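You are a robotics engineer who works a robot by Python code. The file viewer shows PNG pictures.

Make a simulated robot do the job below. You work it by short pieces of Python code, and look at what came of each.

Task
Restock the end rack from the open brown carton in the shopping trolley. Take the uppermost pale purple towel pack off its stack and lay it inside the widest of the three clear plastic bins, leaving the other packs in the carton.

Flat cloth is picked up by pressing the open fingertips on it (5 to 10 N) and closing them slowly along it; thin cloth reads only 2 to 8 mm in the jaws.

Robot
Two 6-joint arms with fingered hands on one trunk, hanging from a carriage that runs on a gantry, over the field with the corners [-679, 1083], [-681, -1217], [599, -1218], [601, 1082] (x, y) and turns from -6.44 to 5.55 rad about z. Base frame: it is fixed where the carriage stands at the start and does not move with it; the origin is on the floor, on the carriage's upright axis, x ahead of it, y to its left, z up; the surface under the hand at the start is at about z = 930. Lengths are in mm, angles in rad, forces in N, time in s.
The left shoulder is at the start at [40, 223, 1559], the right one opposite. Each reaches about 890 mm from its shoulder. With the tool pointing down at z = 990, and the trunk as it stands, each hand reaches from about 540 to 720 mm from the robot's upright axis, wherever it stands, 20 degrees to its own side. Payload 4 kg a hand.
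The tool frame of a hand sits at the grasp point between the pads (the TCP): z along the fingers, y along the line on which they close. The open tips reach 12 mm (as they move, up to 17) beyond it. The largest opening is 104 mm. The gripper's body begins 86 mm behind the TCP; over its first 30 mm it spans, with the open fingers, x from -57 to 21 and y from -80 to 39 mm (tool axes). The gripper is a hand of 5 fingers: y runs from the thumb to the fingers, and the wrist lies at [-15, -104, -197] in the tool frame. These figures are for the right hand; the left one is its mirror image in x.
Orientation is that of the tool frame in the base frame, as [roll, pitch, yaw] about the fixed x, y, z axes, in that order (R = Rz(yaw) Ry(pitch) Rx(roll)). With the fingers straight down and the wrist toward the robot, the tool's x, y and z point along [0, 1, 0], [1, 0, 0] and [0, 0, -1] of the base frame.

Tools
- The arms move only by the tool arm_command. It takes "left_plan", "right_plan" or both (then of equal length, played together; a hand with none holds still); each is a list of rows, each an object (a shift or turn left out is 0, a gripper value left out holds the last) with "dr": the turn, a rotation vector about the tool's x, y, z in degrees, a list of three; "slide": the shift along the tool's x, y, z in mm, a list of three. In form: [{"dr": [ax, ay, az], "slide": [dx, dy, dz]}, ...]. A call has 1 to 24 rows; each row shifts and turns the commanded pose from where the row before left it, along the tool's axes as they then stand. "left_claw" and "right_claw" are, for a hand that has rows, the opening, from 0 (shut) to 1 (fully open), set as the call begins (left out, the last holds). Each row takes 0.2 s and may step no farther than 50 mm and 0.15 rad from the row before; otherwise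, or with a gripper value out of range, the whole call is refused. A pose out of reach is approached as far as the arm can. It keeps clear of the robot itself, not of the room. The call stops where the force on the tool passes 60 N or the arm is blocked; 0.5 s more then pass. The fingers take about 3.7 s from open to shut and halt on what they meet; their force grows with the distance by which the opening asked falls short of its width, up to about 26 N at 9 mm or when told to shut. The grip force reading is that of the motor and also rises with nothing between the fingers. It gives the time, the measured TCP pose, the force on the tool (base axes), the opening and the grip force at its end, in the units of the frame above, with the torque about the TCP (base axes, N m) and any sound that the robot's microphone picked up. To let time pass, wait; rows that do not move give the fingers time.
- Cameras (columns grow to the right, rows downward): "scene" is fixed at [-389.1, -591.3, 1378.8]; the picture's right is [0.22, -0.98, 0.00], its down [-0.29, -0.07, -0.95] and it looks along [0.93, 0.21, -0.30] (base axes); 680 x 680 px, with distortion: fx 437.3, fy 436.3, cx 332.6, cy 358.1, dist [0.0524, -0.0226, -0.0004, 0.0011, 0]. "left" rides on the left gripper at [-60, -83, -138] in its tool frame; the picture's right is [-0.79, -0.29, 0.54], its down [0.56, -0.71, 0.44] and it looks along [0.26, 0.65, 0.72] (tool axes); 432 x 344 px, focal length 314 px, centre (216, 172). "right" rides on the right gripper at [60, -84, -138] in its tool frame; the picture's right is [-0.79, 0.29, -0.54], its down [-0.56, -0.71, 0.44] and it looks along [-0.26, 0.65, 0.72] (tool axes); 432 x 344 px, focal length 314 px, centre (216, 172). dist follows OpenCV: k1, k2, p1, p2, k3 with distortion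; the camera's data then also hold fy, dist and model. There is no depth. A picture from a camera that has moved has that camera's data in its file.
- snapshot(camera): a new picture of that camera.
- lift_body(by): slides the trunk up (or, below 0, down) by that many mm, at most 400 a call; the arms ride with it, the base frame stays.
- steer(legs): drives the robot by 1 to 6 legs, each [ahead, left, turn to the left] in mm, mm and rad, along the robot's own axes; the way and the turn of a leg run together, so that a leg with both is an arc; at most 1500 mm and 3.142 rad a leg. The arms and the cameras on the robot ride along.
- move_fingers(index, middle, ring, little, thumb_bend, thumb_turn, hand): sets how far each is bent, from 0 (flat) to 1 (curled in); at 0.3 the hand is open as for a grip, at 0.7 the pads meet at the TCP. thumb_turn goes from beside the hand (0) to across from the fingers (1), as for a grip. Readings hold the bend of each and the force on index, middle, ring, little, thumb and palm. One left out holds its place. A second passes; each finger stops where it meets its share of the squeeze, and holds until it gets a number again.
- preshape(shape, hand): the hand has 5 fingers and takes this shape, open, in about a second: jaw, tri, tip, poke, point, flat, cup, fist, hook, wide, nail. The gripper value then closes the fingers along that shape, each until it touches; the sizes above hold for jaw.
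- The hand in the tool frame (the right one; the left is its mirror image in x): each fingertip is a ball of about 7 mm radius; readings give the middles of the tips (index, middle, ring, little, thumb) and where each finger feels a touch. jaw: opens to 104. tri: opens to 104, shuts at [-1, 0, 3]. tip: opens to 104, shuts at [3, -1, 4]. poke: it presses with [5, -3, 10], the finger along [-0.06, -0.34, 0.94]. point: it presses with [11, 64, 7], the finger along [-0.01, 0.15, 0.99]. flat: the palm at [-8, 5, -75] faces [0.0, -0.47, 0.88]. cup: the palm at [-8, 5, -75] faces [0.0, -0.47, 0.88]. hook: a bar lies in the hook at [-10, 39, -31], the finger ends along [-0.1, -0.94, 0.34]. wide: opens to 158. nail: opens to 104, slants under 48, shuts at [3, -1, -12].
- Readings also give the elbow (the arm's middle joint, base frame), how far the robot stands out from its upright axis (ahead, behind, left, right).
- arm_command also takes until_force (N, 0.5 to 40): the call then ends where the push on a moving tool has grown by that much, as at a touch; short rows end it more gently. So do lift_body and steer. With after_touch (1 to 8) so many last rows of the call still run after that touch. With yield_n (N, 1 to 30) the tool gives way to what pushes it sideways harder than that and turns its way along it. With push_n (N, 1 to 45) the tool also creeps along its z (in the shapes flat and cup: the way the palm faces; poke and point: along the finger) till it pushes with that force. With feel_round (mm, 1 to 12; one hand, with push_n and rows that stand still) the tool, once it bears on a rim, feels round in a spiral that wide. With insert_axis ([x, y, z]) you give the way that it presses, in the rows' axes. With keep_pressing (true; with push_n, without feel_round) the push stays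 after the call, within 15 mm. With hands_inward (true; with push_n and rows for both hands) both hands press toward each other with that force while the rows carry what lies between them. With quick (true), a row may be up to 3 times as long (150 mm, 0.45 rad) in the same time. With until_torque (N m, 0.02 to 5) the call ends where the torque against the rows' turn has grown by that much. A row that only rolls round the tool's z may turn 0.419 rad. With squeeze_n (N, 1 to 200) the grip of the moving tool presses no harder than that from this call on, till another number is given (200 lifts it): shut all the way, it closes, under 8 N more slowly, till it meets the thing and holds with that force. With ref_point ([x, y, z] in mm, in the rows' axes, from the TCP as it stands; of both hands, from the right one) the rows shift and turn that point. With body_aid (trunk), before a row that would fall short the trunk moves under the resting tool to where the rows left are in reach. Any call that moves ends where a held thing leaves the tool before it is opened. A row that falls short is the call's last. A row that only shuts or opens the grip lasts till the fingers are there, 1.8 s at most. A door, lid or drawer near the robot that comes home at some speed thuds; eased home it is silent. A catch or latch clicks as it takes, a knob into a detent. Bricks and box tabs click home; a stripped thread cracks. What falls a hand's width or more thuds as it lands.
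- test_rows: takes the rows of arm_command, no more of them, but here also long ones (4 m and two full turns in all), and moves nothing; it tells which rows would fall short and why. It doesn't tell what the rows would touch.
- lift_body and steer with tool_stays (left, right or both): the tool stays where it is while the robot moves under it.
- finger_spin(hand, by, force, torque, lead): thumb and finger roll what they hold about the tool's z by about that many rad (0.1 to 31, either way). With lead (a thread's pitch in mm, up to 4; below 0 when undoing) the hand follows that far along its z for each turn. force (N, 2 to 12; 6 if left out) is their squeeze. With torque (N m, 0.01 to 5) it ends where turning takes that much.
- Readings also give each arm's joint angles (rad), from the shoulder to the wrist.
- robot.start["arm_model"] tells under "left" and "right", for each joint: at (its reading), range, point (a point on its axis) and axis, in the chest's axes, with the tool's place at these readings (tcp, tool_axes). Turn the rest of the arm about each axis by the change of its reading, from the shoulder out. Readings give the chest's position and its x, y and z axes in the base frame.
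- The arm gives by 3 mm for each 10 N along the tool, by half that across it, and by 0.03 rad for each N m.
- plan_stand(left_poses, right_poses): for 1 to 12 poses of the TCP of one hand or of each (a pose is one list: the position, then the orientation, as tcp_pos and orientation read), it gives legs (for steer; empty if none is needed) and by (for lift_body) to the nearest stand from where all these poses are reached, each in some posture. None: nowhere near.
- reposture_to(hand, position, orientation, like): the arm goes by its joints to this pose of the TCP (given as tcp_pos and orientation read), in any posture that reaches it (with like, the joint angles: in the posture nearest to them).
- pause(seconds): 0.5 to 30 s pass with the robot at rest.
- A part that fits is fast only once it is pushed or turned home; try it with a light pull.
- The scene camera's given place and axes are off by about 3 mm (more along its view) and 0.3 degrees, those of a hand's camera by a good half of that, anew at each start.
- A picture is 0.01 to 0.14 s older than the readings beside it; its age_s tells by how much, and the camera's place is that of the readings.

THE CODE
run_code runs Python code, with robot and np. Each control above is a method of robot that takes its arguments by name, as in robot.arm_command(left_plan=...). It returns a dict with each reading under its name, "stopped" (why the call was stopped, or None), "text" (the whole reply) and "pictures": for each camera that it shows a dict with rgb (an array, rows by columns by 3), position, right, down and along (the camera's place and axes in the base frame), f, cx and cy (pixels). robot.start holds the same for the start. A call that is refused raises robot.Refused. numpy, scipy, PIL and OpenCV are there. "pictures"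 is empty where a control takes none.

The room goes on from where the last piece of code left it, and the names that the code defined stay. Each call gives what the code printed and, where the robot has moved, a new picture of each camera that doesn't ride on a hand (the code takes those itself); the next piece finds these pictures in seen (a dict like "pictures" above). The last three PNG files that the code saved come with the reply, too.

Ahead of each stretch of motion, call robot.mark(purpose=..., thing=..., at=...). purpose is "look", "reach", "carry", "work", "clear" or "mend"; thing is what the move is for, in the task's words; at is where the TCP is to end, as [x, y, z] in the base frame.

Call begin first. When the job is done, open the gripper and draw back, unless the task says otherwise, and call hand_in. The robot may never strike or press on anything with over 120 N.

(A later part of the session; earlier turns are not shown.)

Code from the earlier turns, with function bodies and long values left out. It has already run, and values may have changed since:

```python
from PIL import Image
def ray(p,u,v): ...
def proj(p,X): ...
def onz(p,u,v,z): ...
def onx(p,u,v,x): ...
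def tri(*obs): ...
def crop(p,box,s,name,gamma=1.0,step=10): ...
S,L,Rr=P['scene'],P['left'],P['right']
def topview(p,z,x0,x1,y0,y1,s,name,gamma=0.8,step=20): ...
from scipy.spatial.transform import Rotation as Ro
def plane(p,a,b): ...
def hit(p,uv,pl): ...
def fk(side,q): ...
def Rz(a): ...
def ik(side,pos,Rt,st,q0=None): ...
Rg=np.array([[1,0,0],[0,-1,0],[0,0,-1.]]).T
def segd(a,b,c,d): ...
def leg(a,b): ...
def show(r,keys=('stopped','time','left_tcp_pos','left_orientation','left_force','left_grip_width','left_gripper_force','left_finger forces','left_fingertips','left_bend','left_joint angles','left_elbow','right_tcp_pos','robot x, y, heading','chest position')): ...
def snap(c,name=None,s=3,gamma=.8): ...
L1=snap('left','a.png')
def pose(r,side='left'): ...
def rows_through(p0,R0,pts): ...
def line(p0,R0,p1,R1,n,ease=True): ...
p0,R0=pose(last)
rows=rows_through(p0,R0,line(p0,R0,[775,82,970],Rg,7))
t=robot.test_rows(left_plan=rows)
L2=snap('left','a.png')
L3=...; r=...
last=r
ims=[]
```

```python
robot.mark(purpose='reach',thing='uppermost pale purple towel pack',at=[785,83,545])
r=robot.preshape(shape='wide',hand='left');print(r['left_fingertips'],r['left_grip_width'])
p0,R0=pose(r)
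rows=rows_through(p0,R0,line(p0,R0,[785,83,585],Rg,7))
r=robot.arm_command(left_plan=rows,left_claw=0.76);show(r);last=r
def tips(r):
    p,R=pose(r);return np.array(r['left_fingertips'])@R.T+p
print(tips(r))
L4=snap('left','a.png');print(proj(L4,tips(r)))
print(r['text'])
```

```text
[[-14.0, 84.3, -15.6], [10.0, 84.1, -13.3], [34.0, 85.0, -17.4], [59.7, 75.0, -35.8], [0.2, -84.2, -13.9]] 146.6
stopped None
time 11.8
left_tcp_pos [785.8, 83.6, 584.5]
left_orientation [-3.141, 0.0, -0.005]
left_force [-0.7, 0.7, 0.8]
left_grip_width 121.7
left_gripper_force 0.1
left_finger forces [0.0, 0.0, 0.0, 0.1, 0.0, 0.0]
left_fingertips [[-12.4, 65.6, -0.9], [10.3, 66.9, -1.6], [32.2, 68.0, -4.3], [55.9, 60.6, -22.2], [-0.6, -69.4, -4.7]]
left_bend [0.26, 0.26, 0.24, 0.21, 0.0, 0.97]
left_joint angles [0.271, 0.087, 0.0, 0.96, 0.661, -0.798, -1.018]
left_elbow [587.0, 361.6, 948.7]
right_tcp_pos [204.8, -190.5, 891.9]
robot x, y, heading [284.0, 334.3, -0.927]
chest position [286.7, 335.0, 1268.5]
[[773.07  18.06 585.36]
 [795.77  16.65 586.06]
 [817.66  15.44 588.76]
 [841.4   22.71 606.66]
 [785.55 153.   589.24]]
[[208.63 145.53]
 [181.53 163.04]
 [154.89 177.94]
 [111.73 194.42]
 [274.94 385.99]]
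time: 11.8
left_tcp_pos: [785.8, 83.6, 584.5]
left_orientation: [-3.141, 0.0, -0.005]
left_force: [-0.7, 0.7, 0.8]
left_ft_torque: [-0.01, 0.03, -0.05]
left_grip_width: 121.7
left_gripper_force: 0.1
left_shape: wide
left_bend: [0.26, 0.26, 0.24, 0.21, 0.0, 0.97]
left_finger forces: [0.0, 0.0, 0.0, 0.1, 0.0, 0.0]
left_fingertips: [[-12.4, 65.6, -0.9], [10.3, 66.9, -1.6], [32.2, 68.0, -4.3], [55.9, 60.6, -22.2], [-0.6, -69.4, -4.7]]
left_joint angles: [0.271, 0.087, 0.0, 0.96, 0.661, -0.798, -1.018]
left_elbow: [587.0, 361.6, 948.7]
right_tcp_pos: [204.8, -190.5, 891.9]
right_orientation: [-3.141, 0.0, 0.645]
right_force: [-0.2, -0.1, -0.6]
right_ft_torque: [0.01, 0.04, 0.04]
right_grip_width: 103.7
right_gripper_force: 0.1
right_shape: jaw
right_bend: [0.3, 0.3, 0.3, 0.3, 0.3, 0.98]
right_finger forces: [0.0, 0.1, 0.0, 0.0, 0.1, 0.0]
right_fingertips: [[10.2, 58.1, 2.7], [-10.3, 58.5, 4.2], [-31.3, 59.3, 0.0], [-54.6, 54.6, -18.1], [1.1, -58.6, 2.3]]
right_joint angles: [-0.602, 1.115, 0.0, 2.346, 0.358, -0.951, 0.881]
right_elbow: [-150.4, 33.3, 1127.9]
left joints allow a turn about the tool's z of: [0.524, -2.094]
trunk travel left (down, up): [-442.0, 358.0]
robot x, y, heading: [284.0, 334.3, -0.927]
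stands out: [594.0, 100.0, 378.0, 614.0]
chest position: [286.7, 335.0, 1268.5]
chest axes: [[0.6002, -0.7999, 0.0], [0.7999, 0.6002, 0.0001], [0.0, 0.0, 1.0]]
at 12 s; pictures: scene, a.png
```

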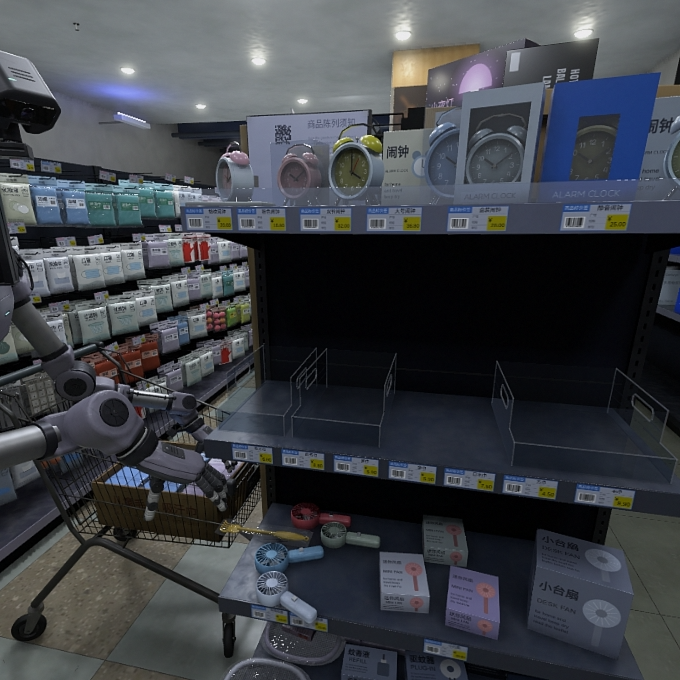

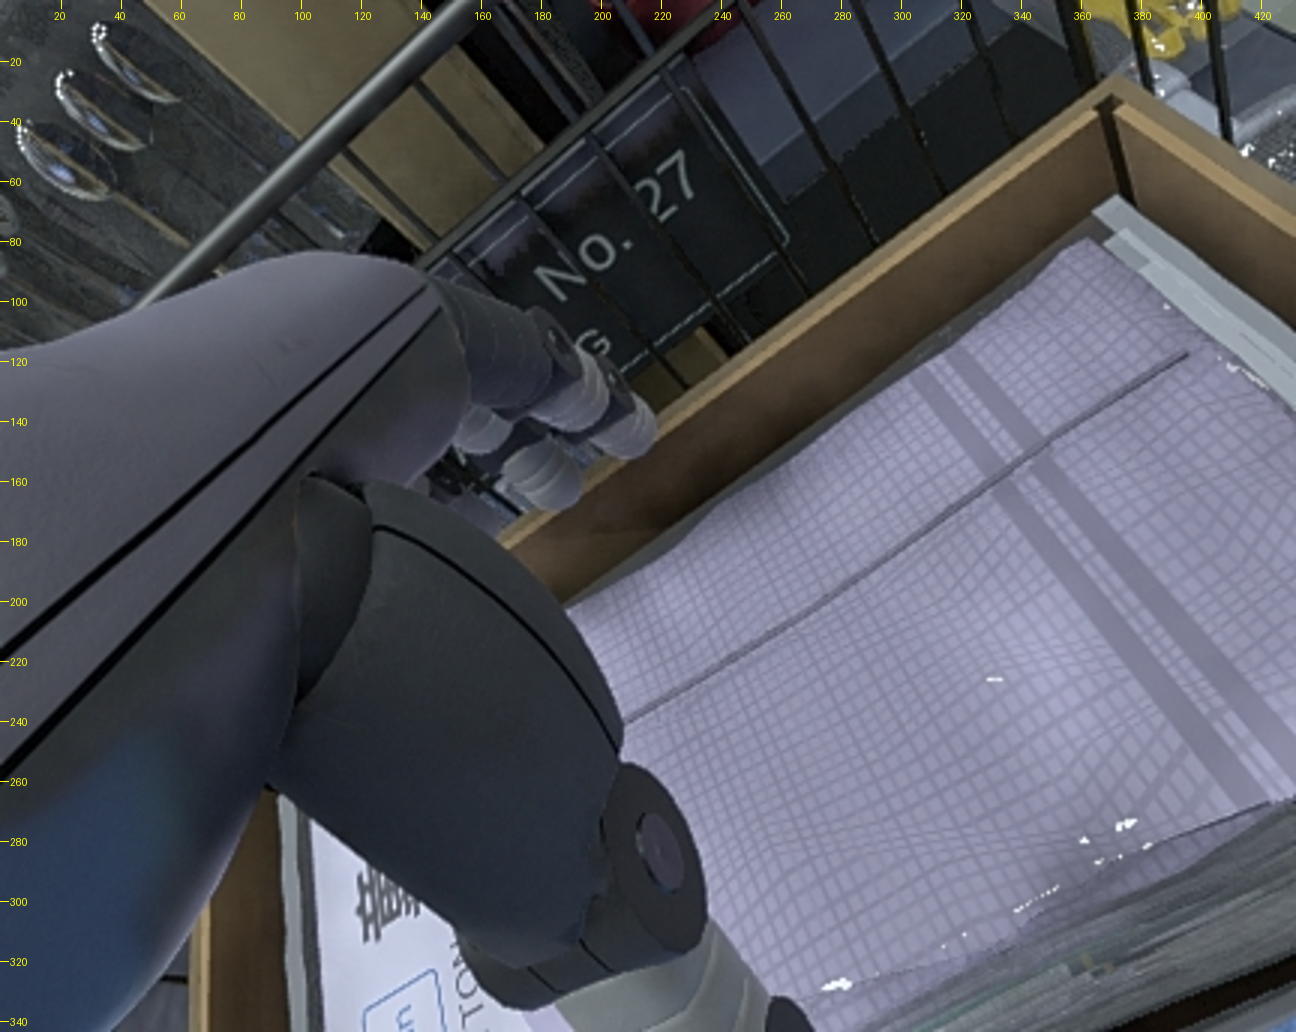

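```python
print('carton NR inner',tri((L2,414,231),(L3,382,126),(L4,368.5,33)))
print('line end',tri((L2,425.5,270),(L3,401.5,193.5),(L4,395.5,117.5)))
print('stripe mid',tri((L3,360,216),(L4,339,153)))
print('stripe left',tri((L3,416,311),(L4,414,269)))
for uv in [(225,143),(290,94),(172,185)]: print('rim inner',onz(L4,*uv,571))
for uv in [(270,331),(330,311),(400,274)]: print('left top edge',onz(L4,*uv,553))
for uv in [(320,335),(380,295)]: print('left bottom edge',onz(L4,*uv,540),onz(L4,*uv,530))
for uv in [(413,343),(431,334)]: print('blue edge',onz(L4,*uv,550))
for uv in [(190,202),(225,180),(260,152),(300,124)]: print('right edge',onz(L4,*uv,551))
A=np.mean([robot.snapshot(camera='left')['pictures']['left']['rgb'] for i in range(3)],0)
q=dict(L4);q['rgb']=A
crop(q,(250,230,432,344),7,'a.png',.7);crop(q,(130,70,280,220),7,'b.png',.6)
```

```text
carton NR inner (array([652. ,   7.2, 570.5]), [0.2, 0.3, 0.5])
line end (array([672.2,  56.5, 549.9]), [0.2, 0.4, 0.3])
stripe mid (array([708.6,  56.2, 550.6]), [0.5, 0.5])
stripe left (array([715.8, 132.6, 556.1]), [0.8, 0.8])
rim inner [765.97  10.72 571.  ]
rim inner [711.36   9.84 571.  ]
rim inner [816.42  13.26 571.  ]
left top edge [793.28 126.69 553.  ]
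left top edge [759.79 131.16 553.  ]
left top edge [722.52 130.69 553.  ]
left bottom edge [773.   136.35 540.  ] [775.53 134.72 530.  ]
left bottom edge [736.06 132.28 540.  ] [736.59 130.43 530.  ]
blue edge [735.05 155.92 550.  ]
blue edge [726.77 155.62 550.  ]
right edge [816.78  19.91 551.  ]
right edge [783.49  21.93 551.  ]
right edge [750.62  19.19 551.  ]
right edge [716.89  19.24 551.  ]
at 12 s; pictures: a.png, b.png
```

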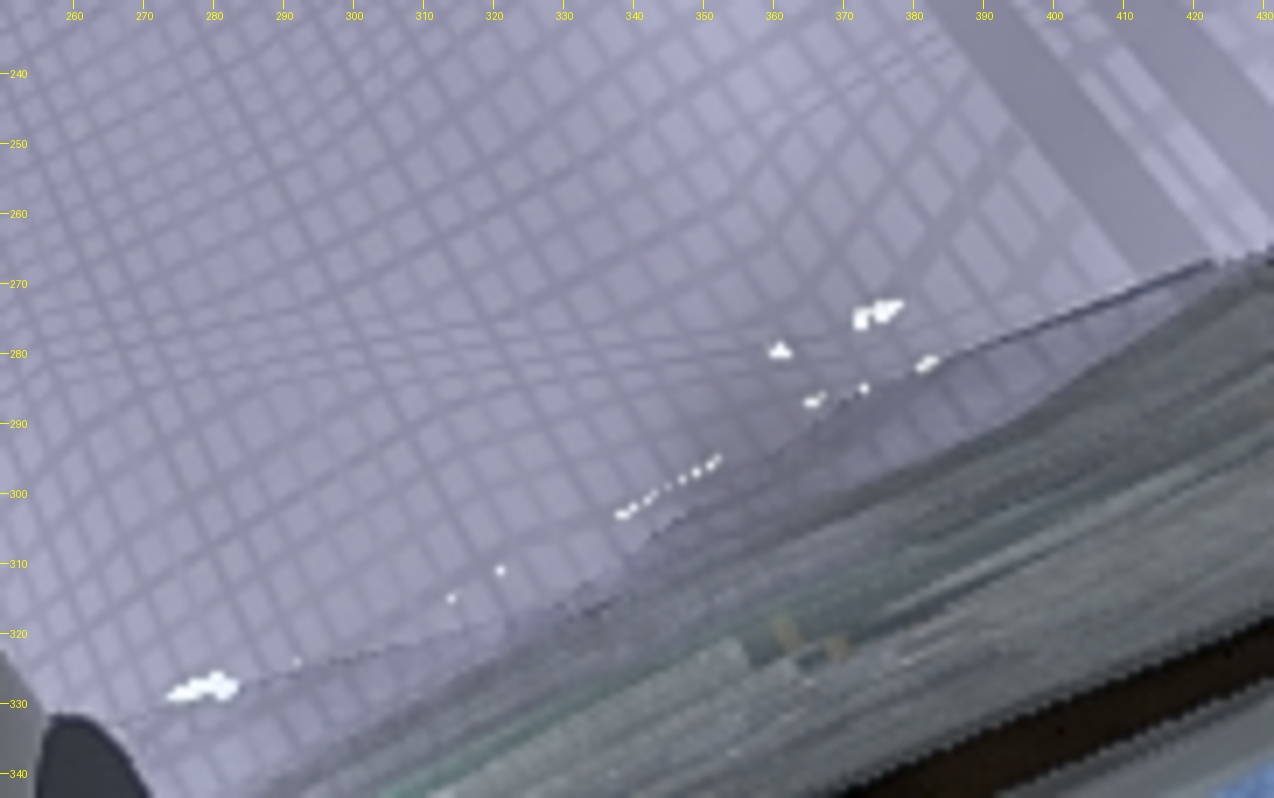

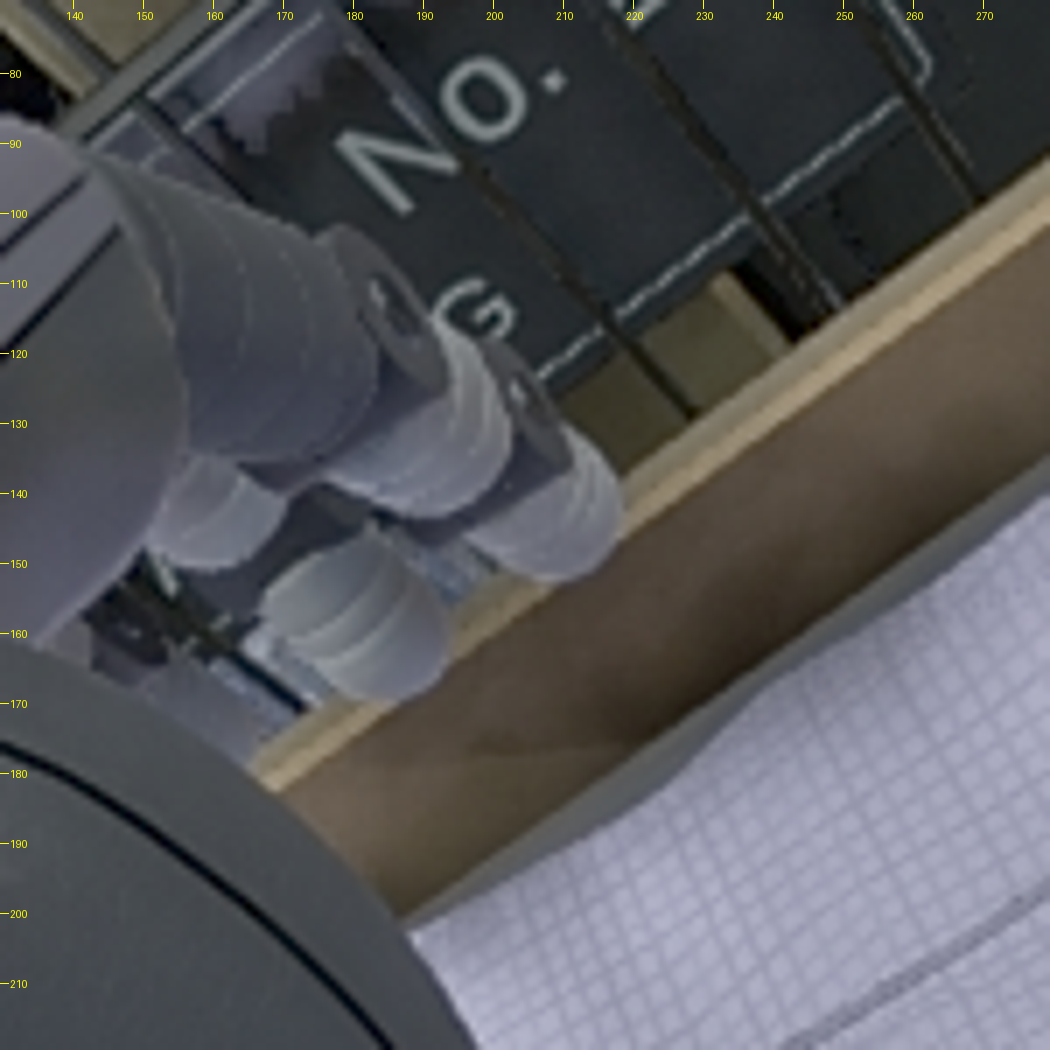

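```python
p0,R0=pose(last)
pts=[(np.array(p,float),Rg) for p in [[785,82.8,580],[785,82,576],[785,81,572],[785,80.3,568],[785,80.3,564],[785,80.3,560],[785,80.3,557],[785,80.3,554],[785,80.3,551],[785,80.3,548],[785,80.3,545],[785,80.3,542],[785,80.3,540]]]
r=robot.arm_command(left_plan=rows_through(p0,R0,pts),left_claw=0.71,until_force=7);show(r);last=r
print(tips(r));print(r['text'][:900])
L5=snap('left','a.png')
```

```text
stopped stopped in row 8 (left hand): the force on the tool changed by as much as was asked; the commanded pose now lies on the row's line, as far along as the tool got
time 13.9
left_tcp_pos [785.2, 80.6, 561.8]
left_orientation [3.133, -0.001, 0.005]
left_force [0.0, 3.2, 1.4]
left_grip_width 112.5
left_gripper_force 0.0
left_finger forces [0.1, 3.7, 0.0, 0.0, 0.0, 0.1]
left_fingertips [[-11.3, 61.6, 0.7], [9.3, 62.3, 2.3], [31.7, 63.1, -1.7], [55.8, 58.7, -20.8], [-0.3, -63.2, -1.1]]
left_bend [0.29, 0.29, 0.27, 0.25, 0.38, 0.97]
left_joint angles [0.337, 0.084, 0.0, 0.777, 0.747, -0.698, -1.129]
left_elbow [593.9, 340.8, 954.1]
right_tcp_pos [203.5, -189.7, 890.8]
robot x, y, heading [284.0, 334.3, -0.927]
chest position [286.8, 335.5, 1268.5]
[[774.21  18.94 561.62]
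 [794.81  18.33 560.04]
 [817.21  17.68 564.07]
 [841.27  22.36 583.16]
 [784.58 143.8  562.36]]
time: 13.9
left_tcp_pos: [785.2, 80.6, 561.8]
left_orientation: [3.133, -0.001, 0.005]
left_force: [0.0, 3.2, 1.4]
left_ft_torque: [-0.15, -0.02, 0.01]
left_grip_width: 112.5
left_gripper_force: 0.0
left_shape: wide
left_bend: [0.29, 0.29, 0.27, 0.25, 0.38, 0.97]
left_finger forces: [0.1, 3.7, 0.0, 0.0, 0.0, 0.1]
left_fingertips: [[-11.3, 61.6, 0.7], [9.3, 62.3, 2.3], [31.7, 63.1, -1.7], [55.8, 58.7, -20.8], [-0.3, -63.2, -1.1]]
left_touch: [-, [9.6, 73.1, -8.1], -, -, -]
left_joint angles: [0.337, 0.084, 0.0, 0.777, 0.747, -0.698, -1.129]
left_elbow: [593.9, 340.8, 954.1]
right_tcp_pos: [203.5, -189.7, 890.8]
right_orientation: [-3.141, -0.001, 0.645]
right_force: [-0.8, -0.3, 0.3]
right_ft_torque: [0.01, -0.02, 0.05]
right_grip_width: 103.7
right_gripper_force: 0.1
right_shape: jaw
right_bend: [0.3, 0.3, 0.3, 0.3, 0.3, 0.98]
right_finger forces: [0.1, 0.1, 0.0, 0.1, 0.1, 0.1]
right_fin
at 14 s; pictures: scene, a.png
```

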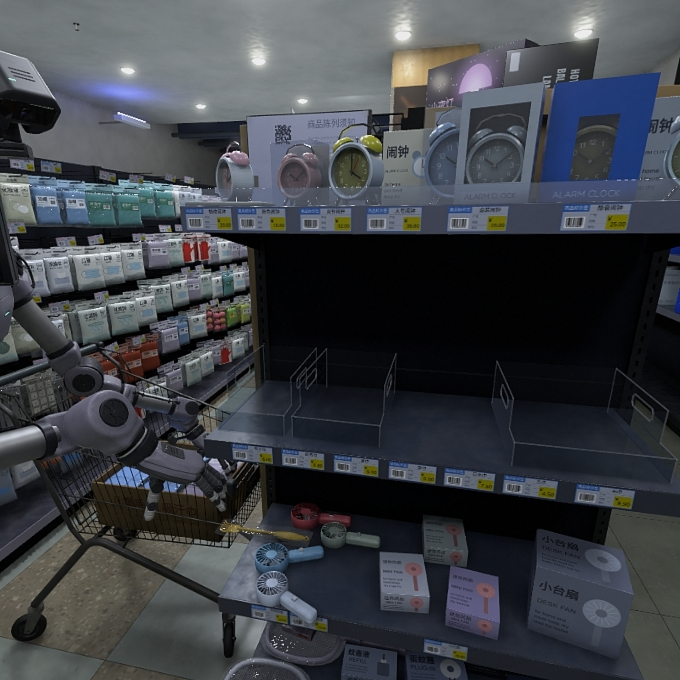

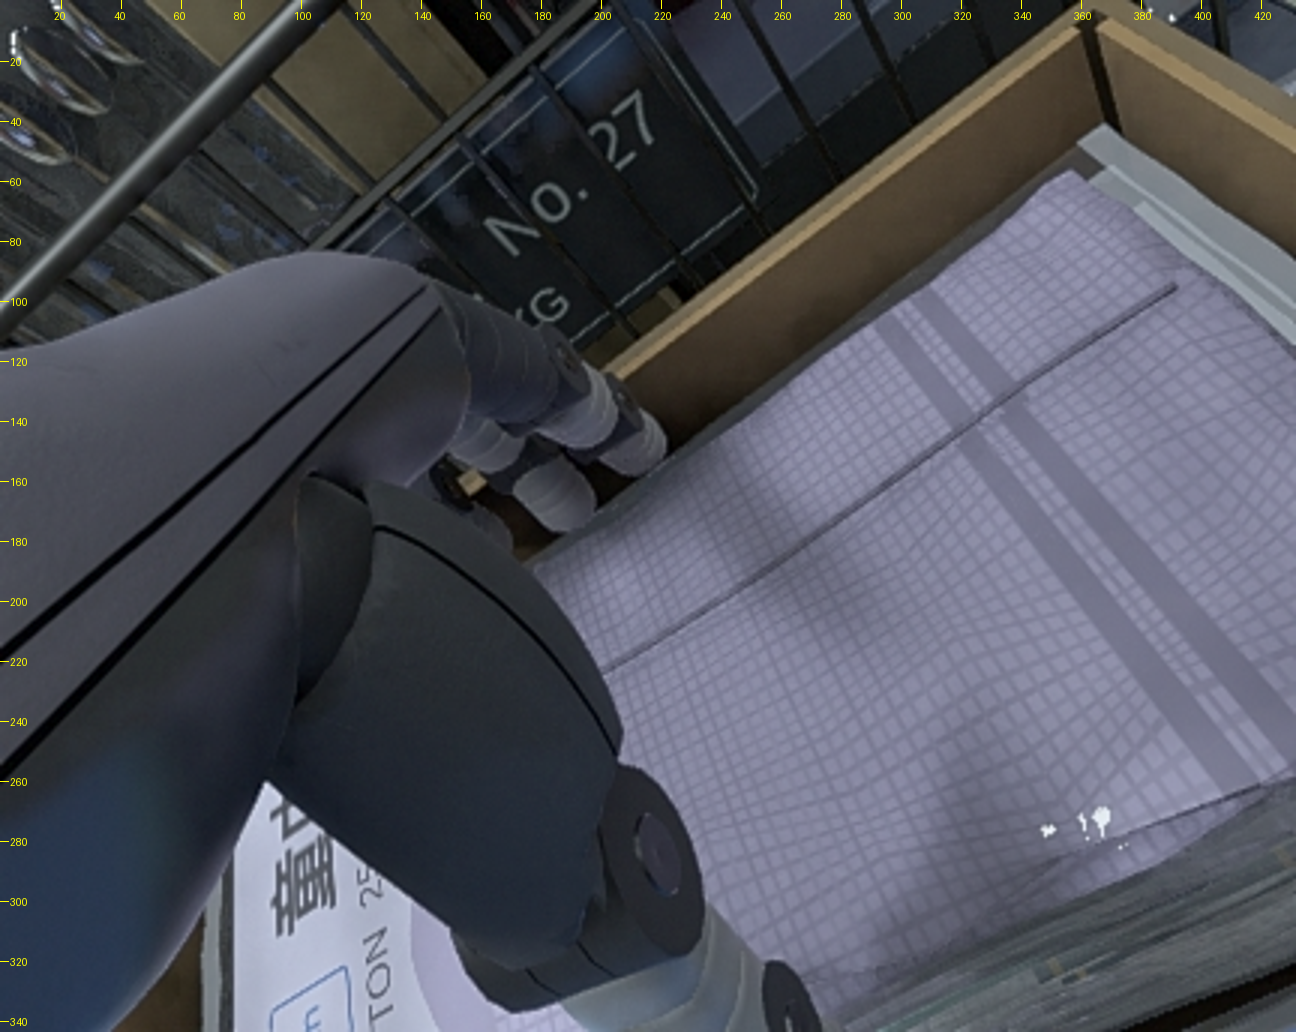

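```python
p0,R0=pose(last)
pc=np.array([785,80.3,561.5])
pts=[(np.array(p,float),Rg) for p in [[785,83,560],[785,84,557],[785,84.3,554],[785,84.3,552],[785,84.3,550],[785,84.3,548],[785,84.3,546],[785,84.3,544],[785,84.3,542],[785,84.3,540]]]
r=robot.arm_command(left_plan=rows_through(pc,Rg,pts),until_force=7);show(r);last=r
print(tips(r));print(r.get('left_touch'),r['left_ft_torque'])
L6=snap('left','a.png')
```

```text
stopped stopped in row 3 (left hand): the force on the tool changed by as much as was asked; the commanded pose now lies on the row's line, as far along as the tool got
time 15.1
left_tcp_pos [785.8, 83.0, 559.2]
left_orientation [3.13, -0.003, 0.002]
left_force [0.5, 1.5, 1.9]
left_grip_width 112.5
left_gripper_force 0.2
left_finger forces [0.0, 2.9, 0.0, 0.0, 0.0, 0.0]
left_fingertips [[-11.3, 61.6, 0.7], [10.4, 64.3, 1.0], [31.7, 63.1, -1.7], [55.8, 58.7, -20.8], [-0.3, -63.2, -1.1]]
left_bend [0.29, 0.28, 0.27, 0.25, 0.38, 0.97]
left_joint angles [0.335, 0.087, 0.0, 0.775, 0.759, -0.696, -1.141]
left_elbow [595.2, 344.5, 954.7]
right_tcp_pos [203.5, -190.1, 890.9]
robot x, y, heading [284.0, 334.3, -0.927]
chest position [286.8, 335.3, 1268.5]
[[774.62  21.37 559.18]
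 [796.33  18.71 558.98]
 [817.62  19.99 561.73]
 [841.65  24.66 580.85]
 [785.37 146.21 559.57]]
[None, [10.1, 75.0, -9.0], None, None, None] [-0.18, -0.02, 0.07]
at 15 s; pictures: scene, a.png
```

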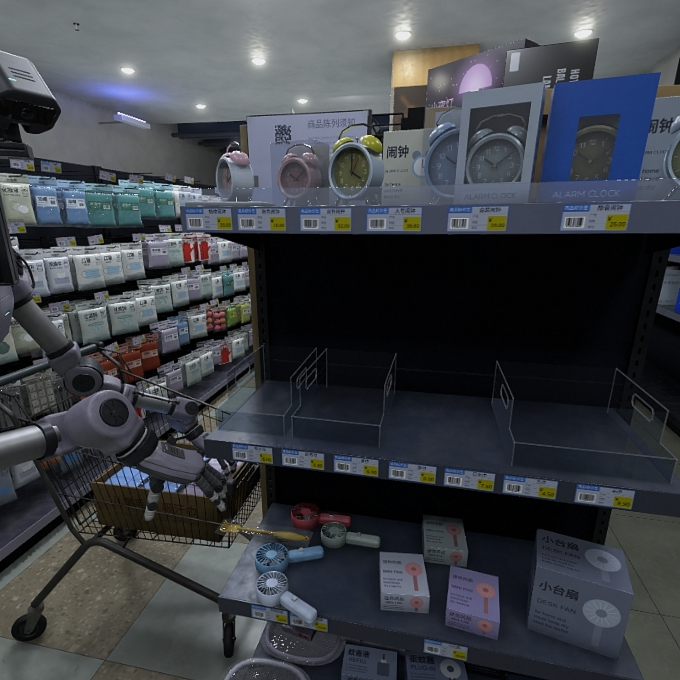

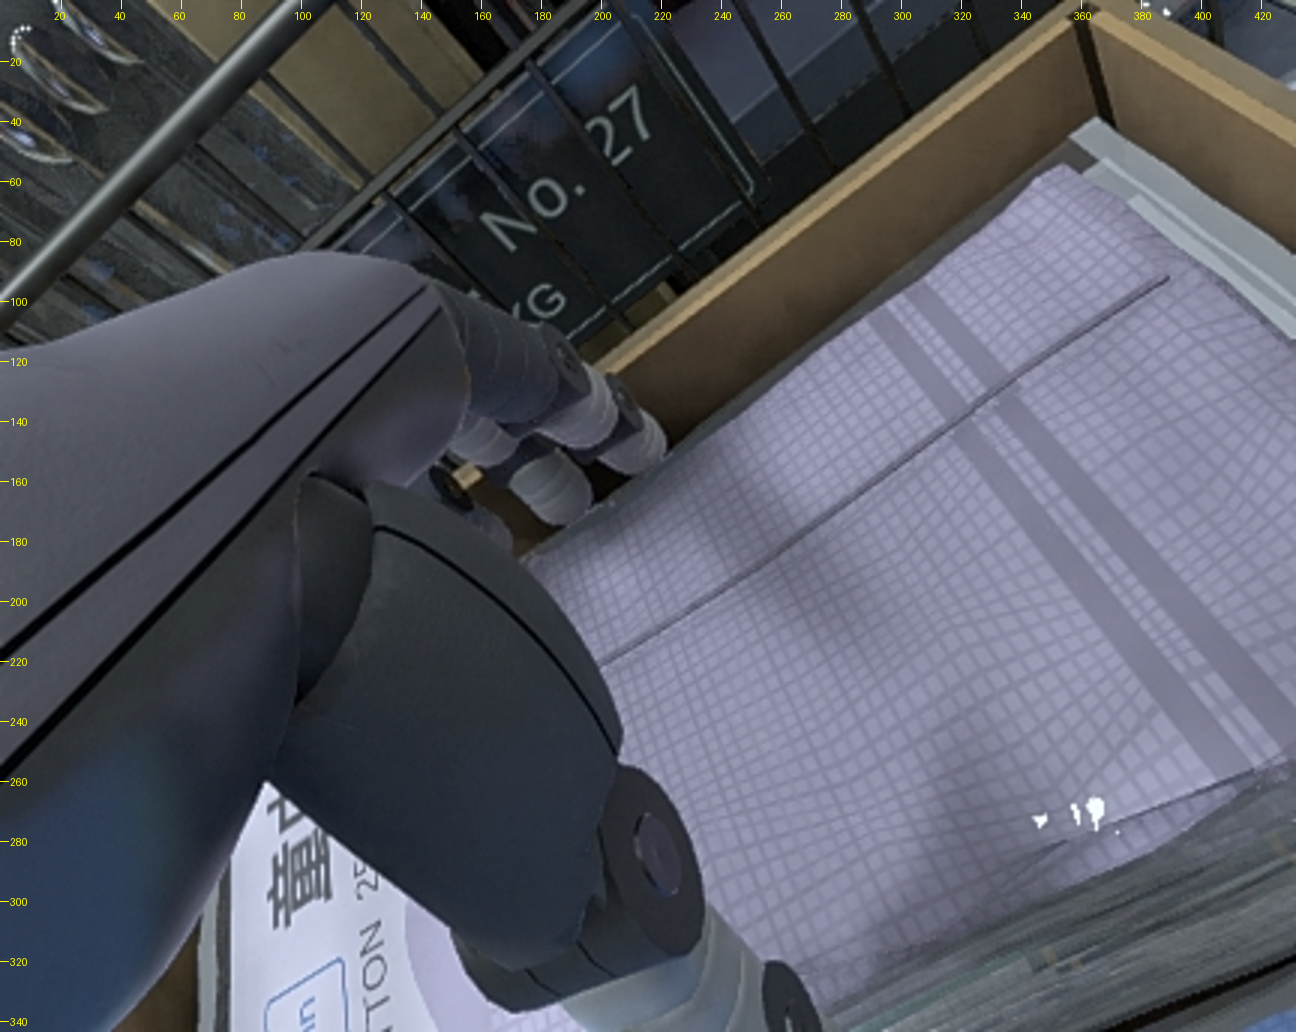

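```python
pc=np.array([785,83.3,559])
pts=[(np.array(p,float),Rg) for p in [[785,84,560],[785,84,559],[785,84,557],[785,84,554],[785,84,552],[785,84,550],[785,84,548],[785,84,546],[785,84,544],[785,84,542],[785,84,540]]]
r=robot.arm_command(left_plan=rows_through(pc,Rg,pts),left_claw=0.67,until_force=9);show(r);last=r
print(tips(r));print(r.get('left_touch'),r['left_ft_torque'])
L7=snap('left','a.png')
```

```text
stopped stopped in row 5 (left hand): the held thing left the tool; the commanded pose is now the measured one
time 16.4
left_tcp_pos [783.4, 83.1, 554.3]
left_orientation [3.137, -0.001, 0.006]
left_force [0.6, -0.2, 0.3]
left_grip_width 93.2
left_gripper_force 0.0
left_finger forces [0.0, 0.0, 0.0, 0.0, 0.0, 0.0]
left_fingertips [[-10.2, 55.0, 3.5], [10.5, 55.8, 3.4], [31.9, 56.5, -0.7], [54.3, 51.9, -16.7], [0.8, -56.1, 1.2]]
left_bend [0.34, 0.32, 0.33, 0.34, 0.35, 0.98]
left_joint angles [0.367, 0.086, 0.0, 0.703, 0.78, -0.672, -1.176]
left_elbow [605.7, 334.7, 961.0]
right_tcp_pos [203.9, -190.5, 892.3]
robot x, y, heading [284.0, 334.3, -0.927]
chest position [286.8, 334.9, 1268.5]
[[773.53  28.02 551.04]
 [794.24  27.35 551.17]
 [815.64  26.8  555.29]
 [837.99  31.6  571.29]
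 [783.86 139.2  552.84]]
None [0.0, 0.02, -0.04]
at 16 s; pictures: scene, a.png
```

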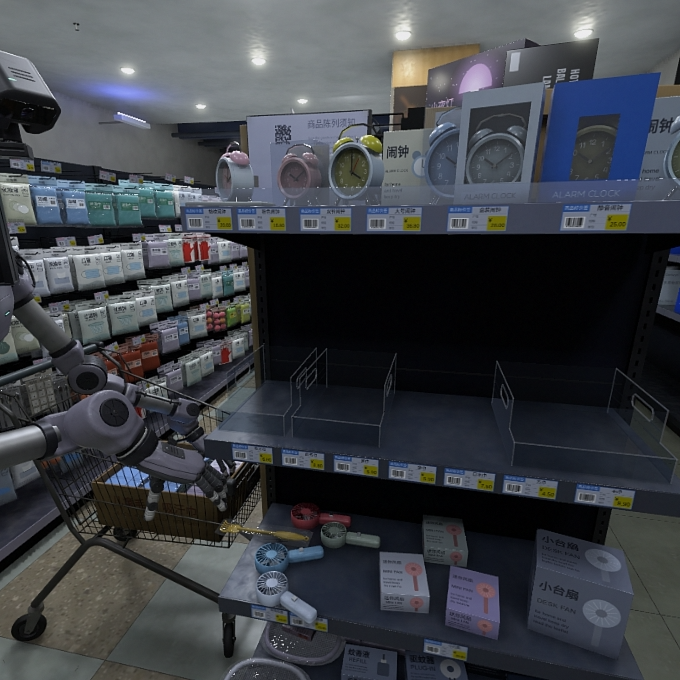

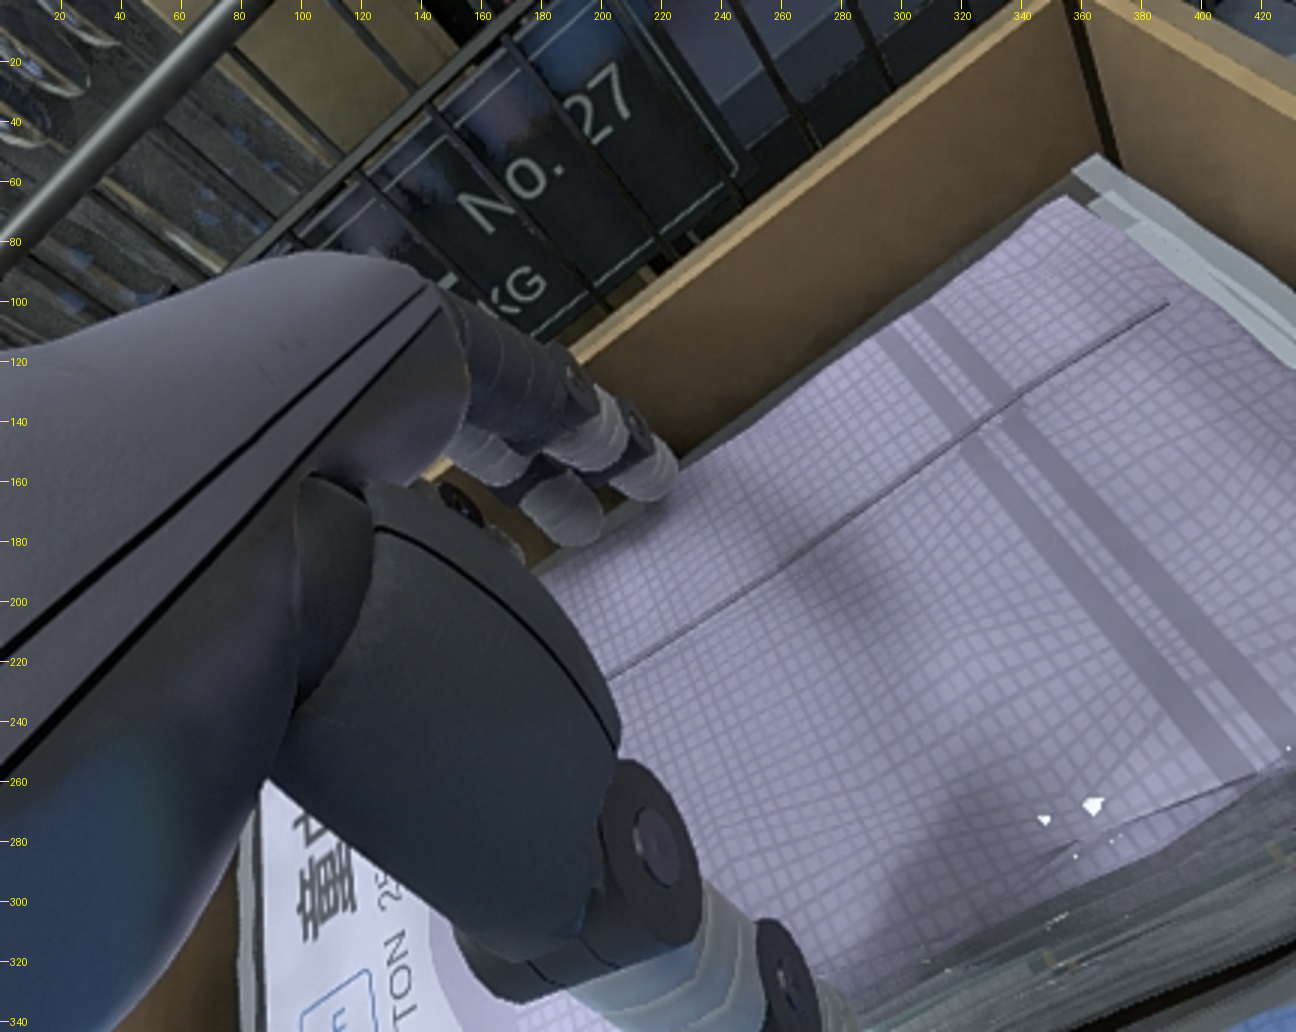

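```python
print(last['text'][:400]); print([l for l in last['text'].split('\n') if 'sound' in l or 'thud' in l])
def ony(p,u,v,y):
    o,d=ray(p,u,v); return o+d*(y-o[1])/d[1]
print('line end before',ony(L6,389,91.5,56.5),'now',ony(L7,389,100.5,56.5))
print('line mid before',ony(L6,200,221,58),'now',ony(L7,202,226,58))
print('seam',ony(L6,365,39,13),ony(L7,365,50.5,13))
print('rim',ony(L6,300,53,7.5),ony(L7,300,42,7.5))
L8=snap('left')
print(np.abs(L8['rgb'].astype(float)-L7['rgb']).mean())
ims=[]
for p,z in ((L4,552),(L6,552),(L7,538)):
    topview(p,z,640,960,-20,170,2.5,'t.png',.8,10);ims.append(np.array(Image.open('t.png')))
Image.fromarray(np.hstack(ims)).save('a.png')
crop(seen['scene'],(70,400,290,570),6,'b.png',0.7)
crop(L8,(200,0,432,344),4,'t.png',0.7)
```

```text
time: 16.4
left_tcp_pos: [783.4, 83.1, 554.3]
left_orientation: [3.137, -0.001, 0.006]
left_force: [0.6, -0.2, 0.3]
left_ft_torque: [0.0, 0.02, -0.04]
left_grip_width: 93.2
left_gripper_force: 0.0
left_shape: wide
left_bend: [0.34, 0.32, 0.33, 0.34, 0.35, 0.98]
left_finger forces: [0.0, 0.0, 0.0, 0.0, 0.0, 0.0]
left_fingertips: [[-10.2, 55.0, 3.5], [10.5, 55.8, 3.4], [31.9, 56.5, -0.7], [54.3, 51.
[]
line end before [672.85  56.5  551.25] now [672.14  56.5  538.56]
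line mid before [800.78  58.   550.35] now [801.24  58.   538.08]
seam [658.7   13.   550.32] [658.7   13.   535.87]
rim [694.09   7.5  567.56] [689.65   7.5  567.57]
1.0841969028136664
at 16 s; pictures: a.png, b.png, t.png
```

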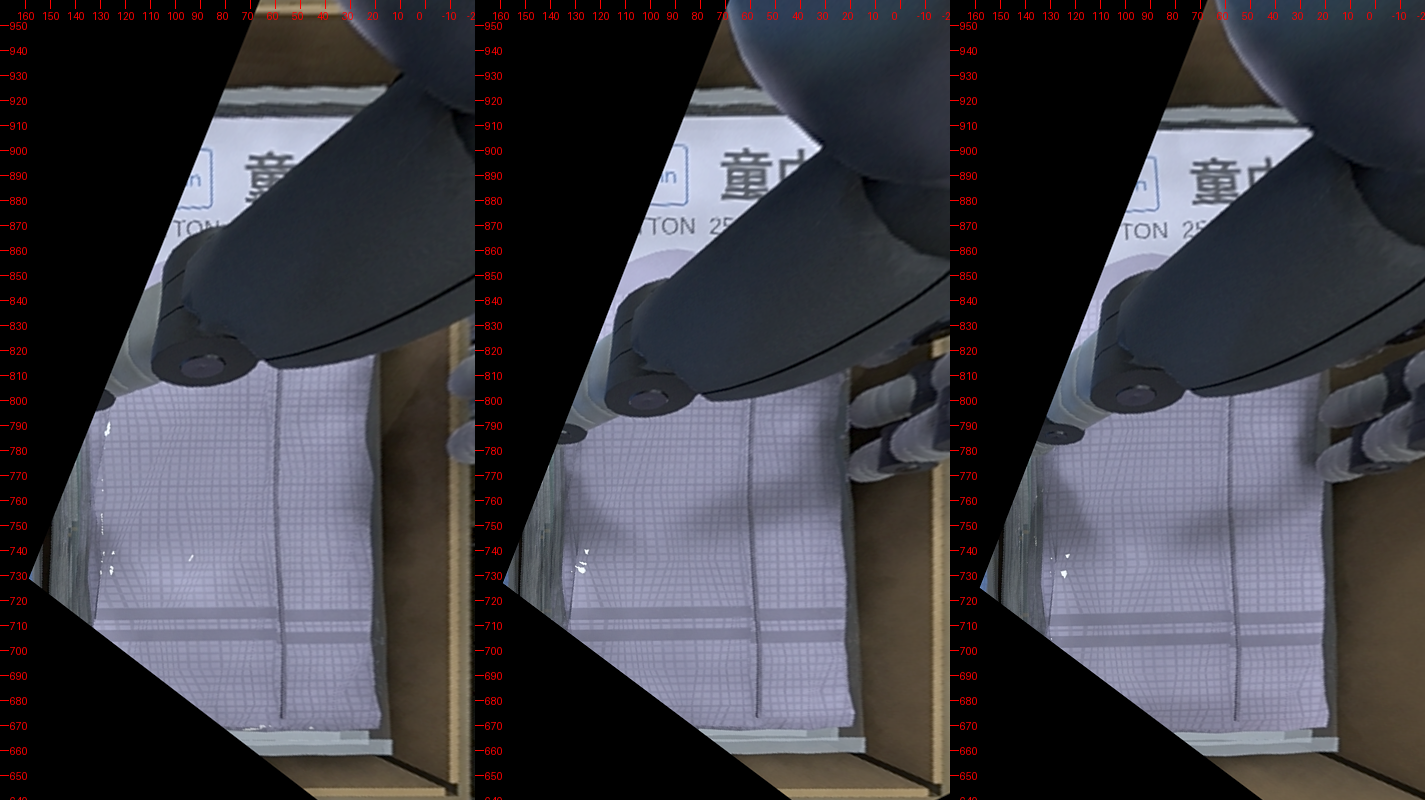

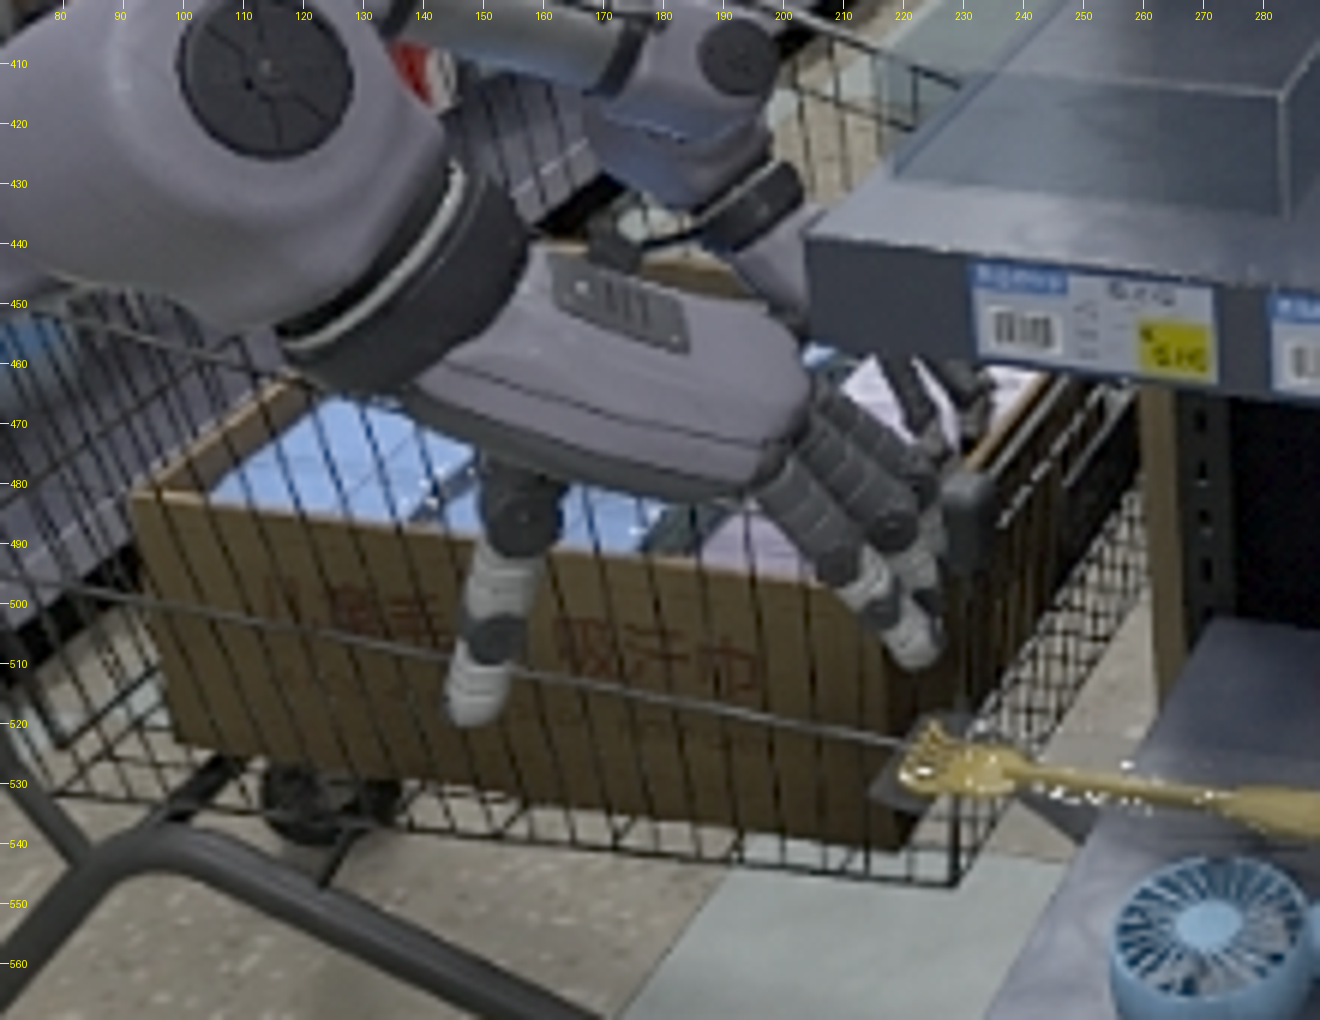

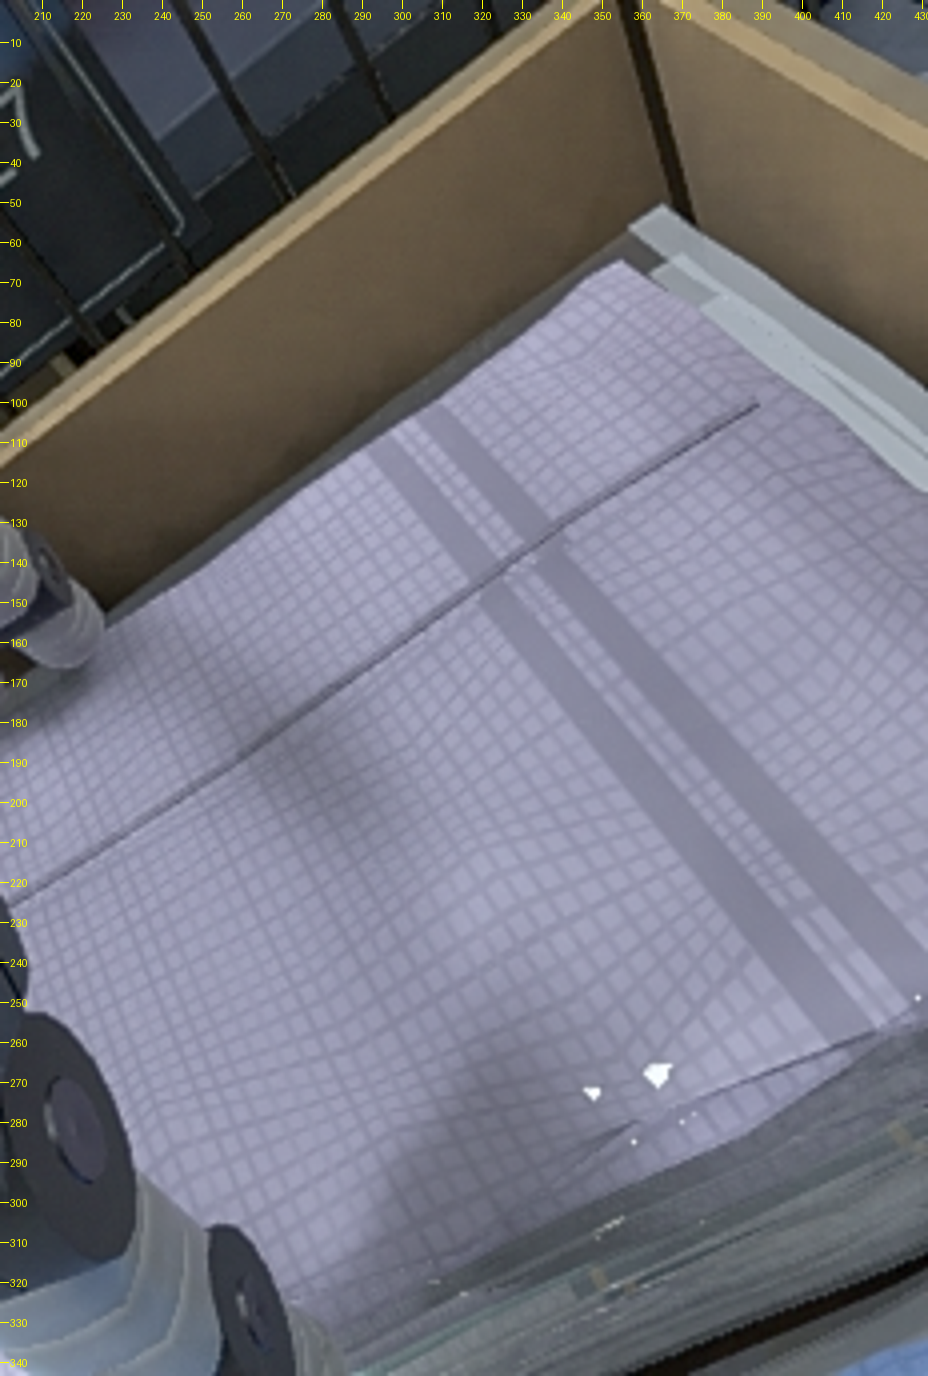

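```python
robot.mark(purpose='reach',thing='uppermost pale purple towel pack',at=[785,82,538])
p0,R0=pose(last)
pts=[(np.array([785,82,z],float),Rg) for z in np.arange(552,531,-2)]
r=robot.arm_command(left_plan=rows_through(p0,R0,pts),left_claw=0.6,until_force=6);show(r);last=r
print(tips(r));print(r.get('left_touch'),r['left_ft_torque'])
L9=snap('left','a.png')
```

```text
stopped None
time 19.1
left_tcp_pos [787.0, 81.8, 537.8]
left_orientation [3.141, -0.003, 0.005]
left_force [0.1, -1.7, 3.3]
left_grip_width 90.0
left_gripper_force 0.3
left_finger forces [0.0, 0.0, 0.1, 0.0, 0.1, 0.1]
left_fingertips [[-10.2, 47.5, 6.0], [10.4, 50.0, 3.4], [31.0, 45.6, 0.3], [52.8, 44.9, -12.7], [0.2, -53.3, 2.4]]
left_bend [0.35, 0.37, 0.4, 0.41, 0.37, 0.99]
left_joint angles [0.578, 0.099, 0.0, 0.272, 1.03, -0.552, -1.496]
left_elbow [644.7, 286.8, 999.3]
right_tcp_pos [203.9, -190.7, 892.3]
robot x, y, heading [284.0, 334.3, -0.927]
chest position [286.8, 334.7, 1268.4]
[[777.06  34.25 531.8 ]
 [797.66  31.85 534.46]
 [818.23  36.36 537.62]
 [839.99  37.17 550.68]
 [786.94 135.1  535.37]]
None [-0.09, -0.01, 0.0]
at 19 s; pictures: scene, a.png
```

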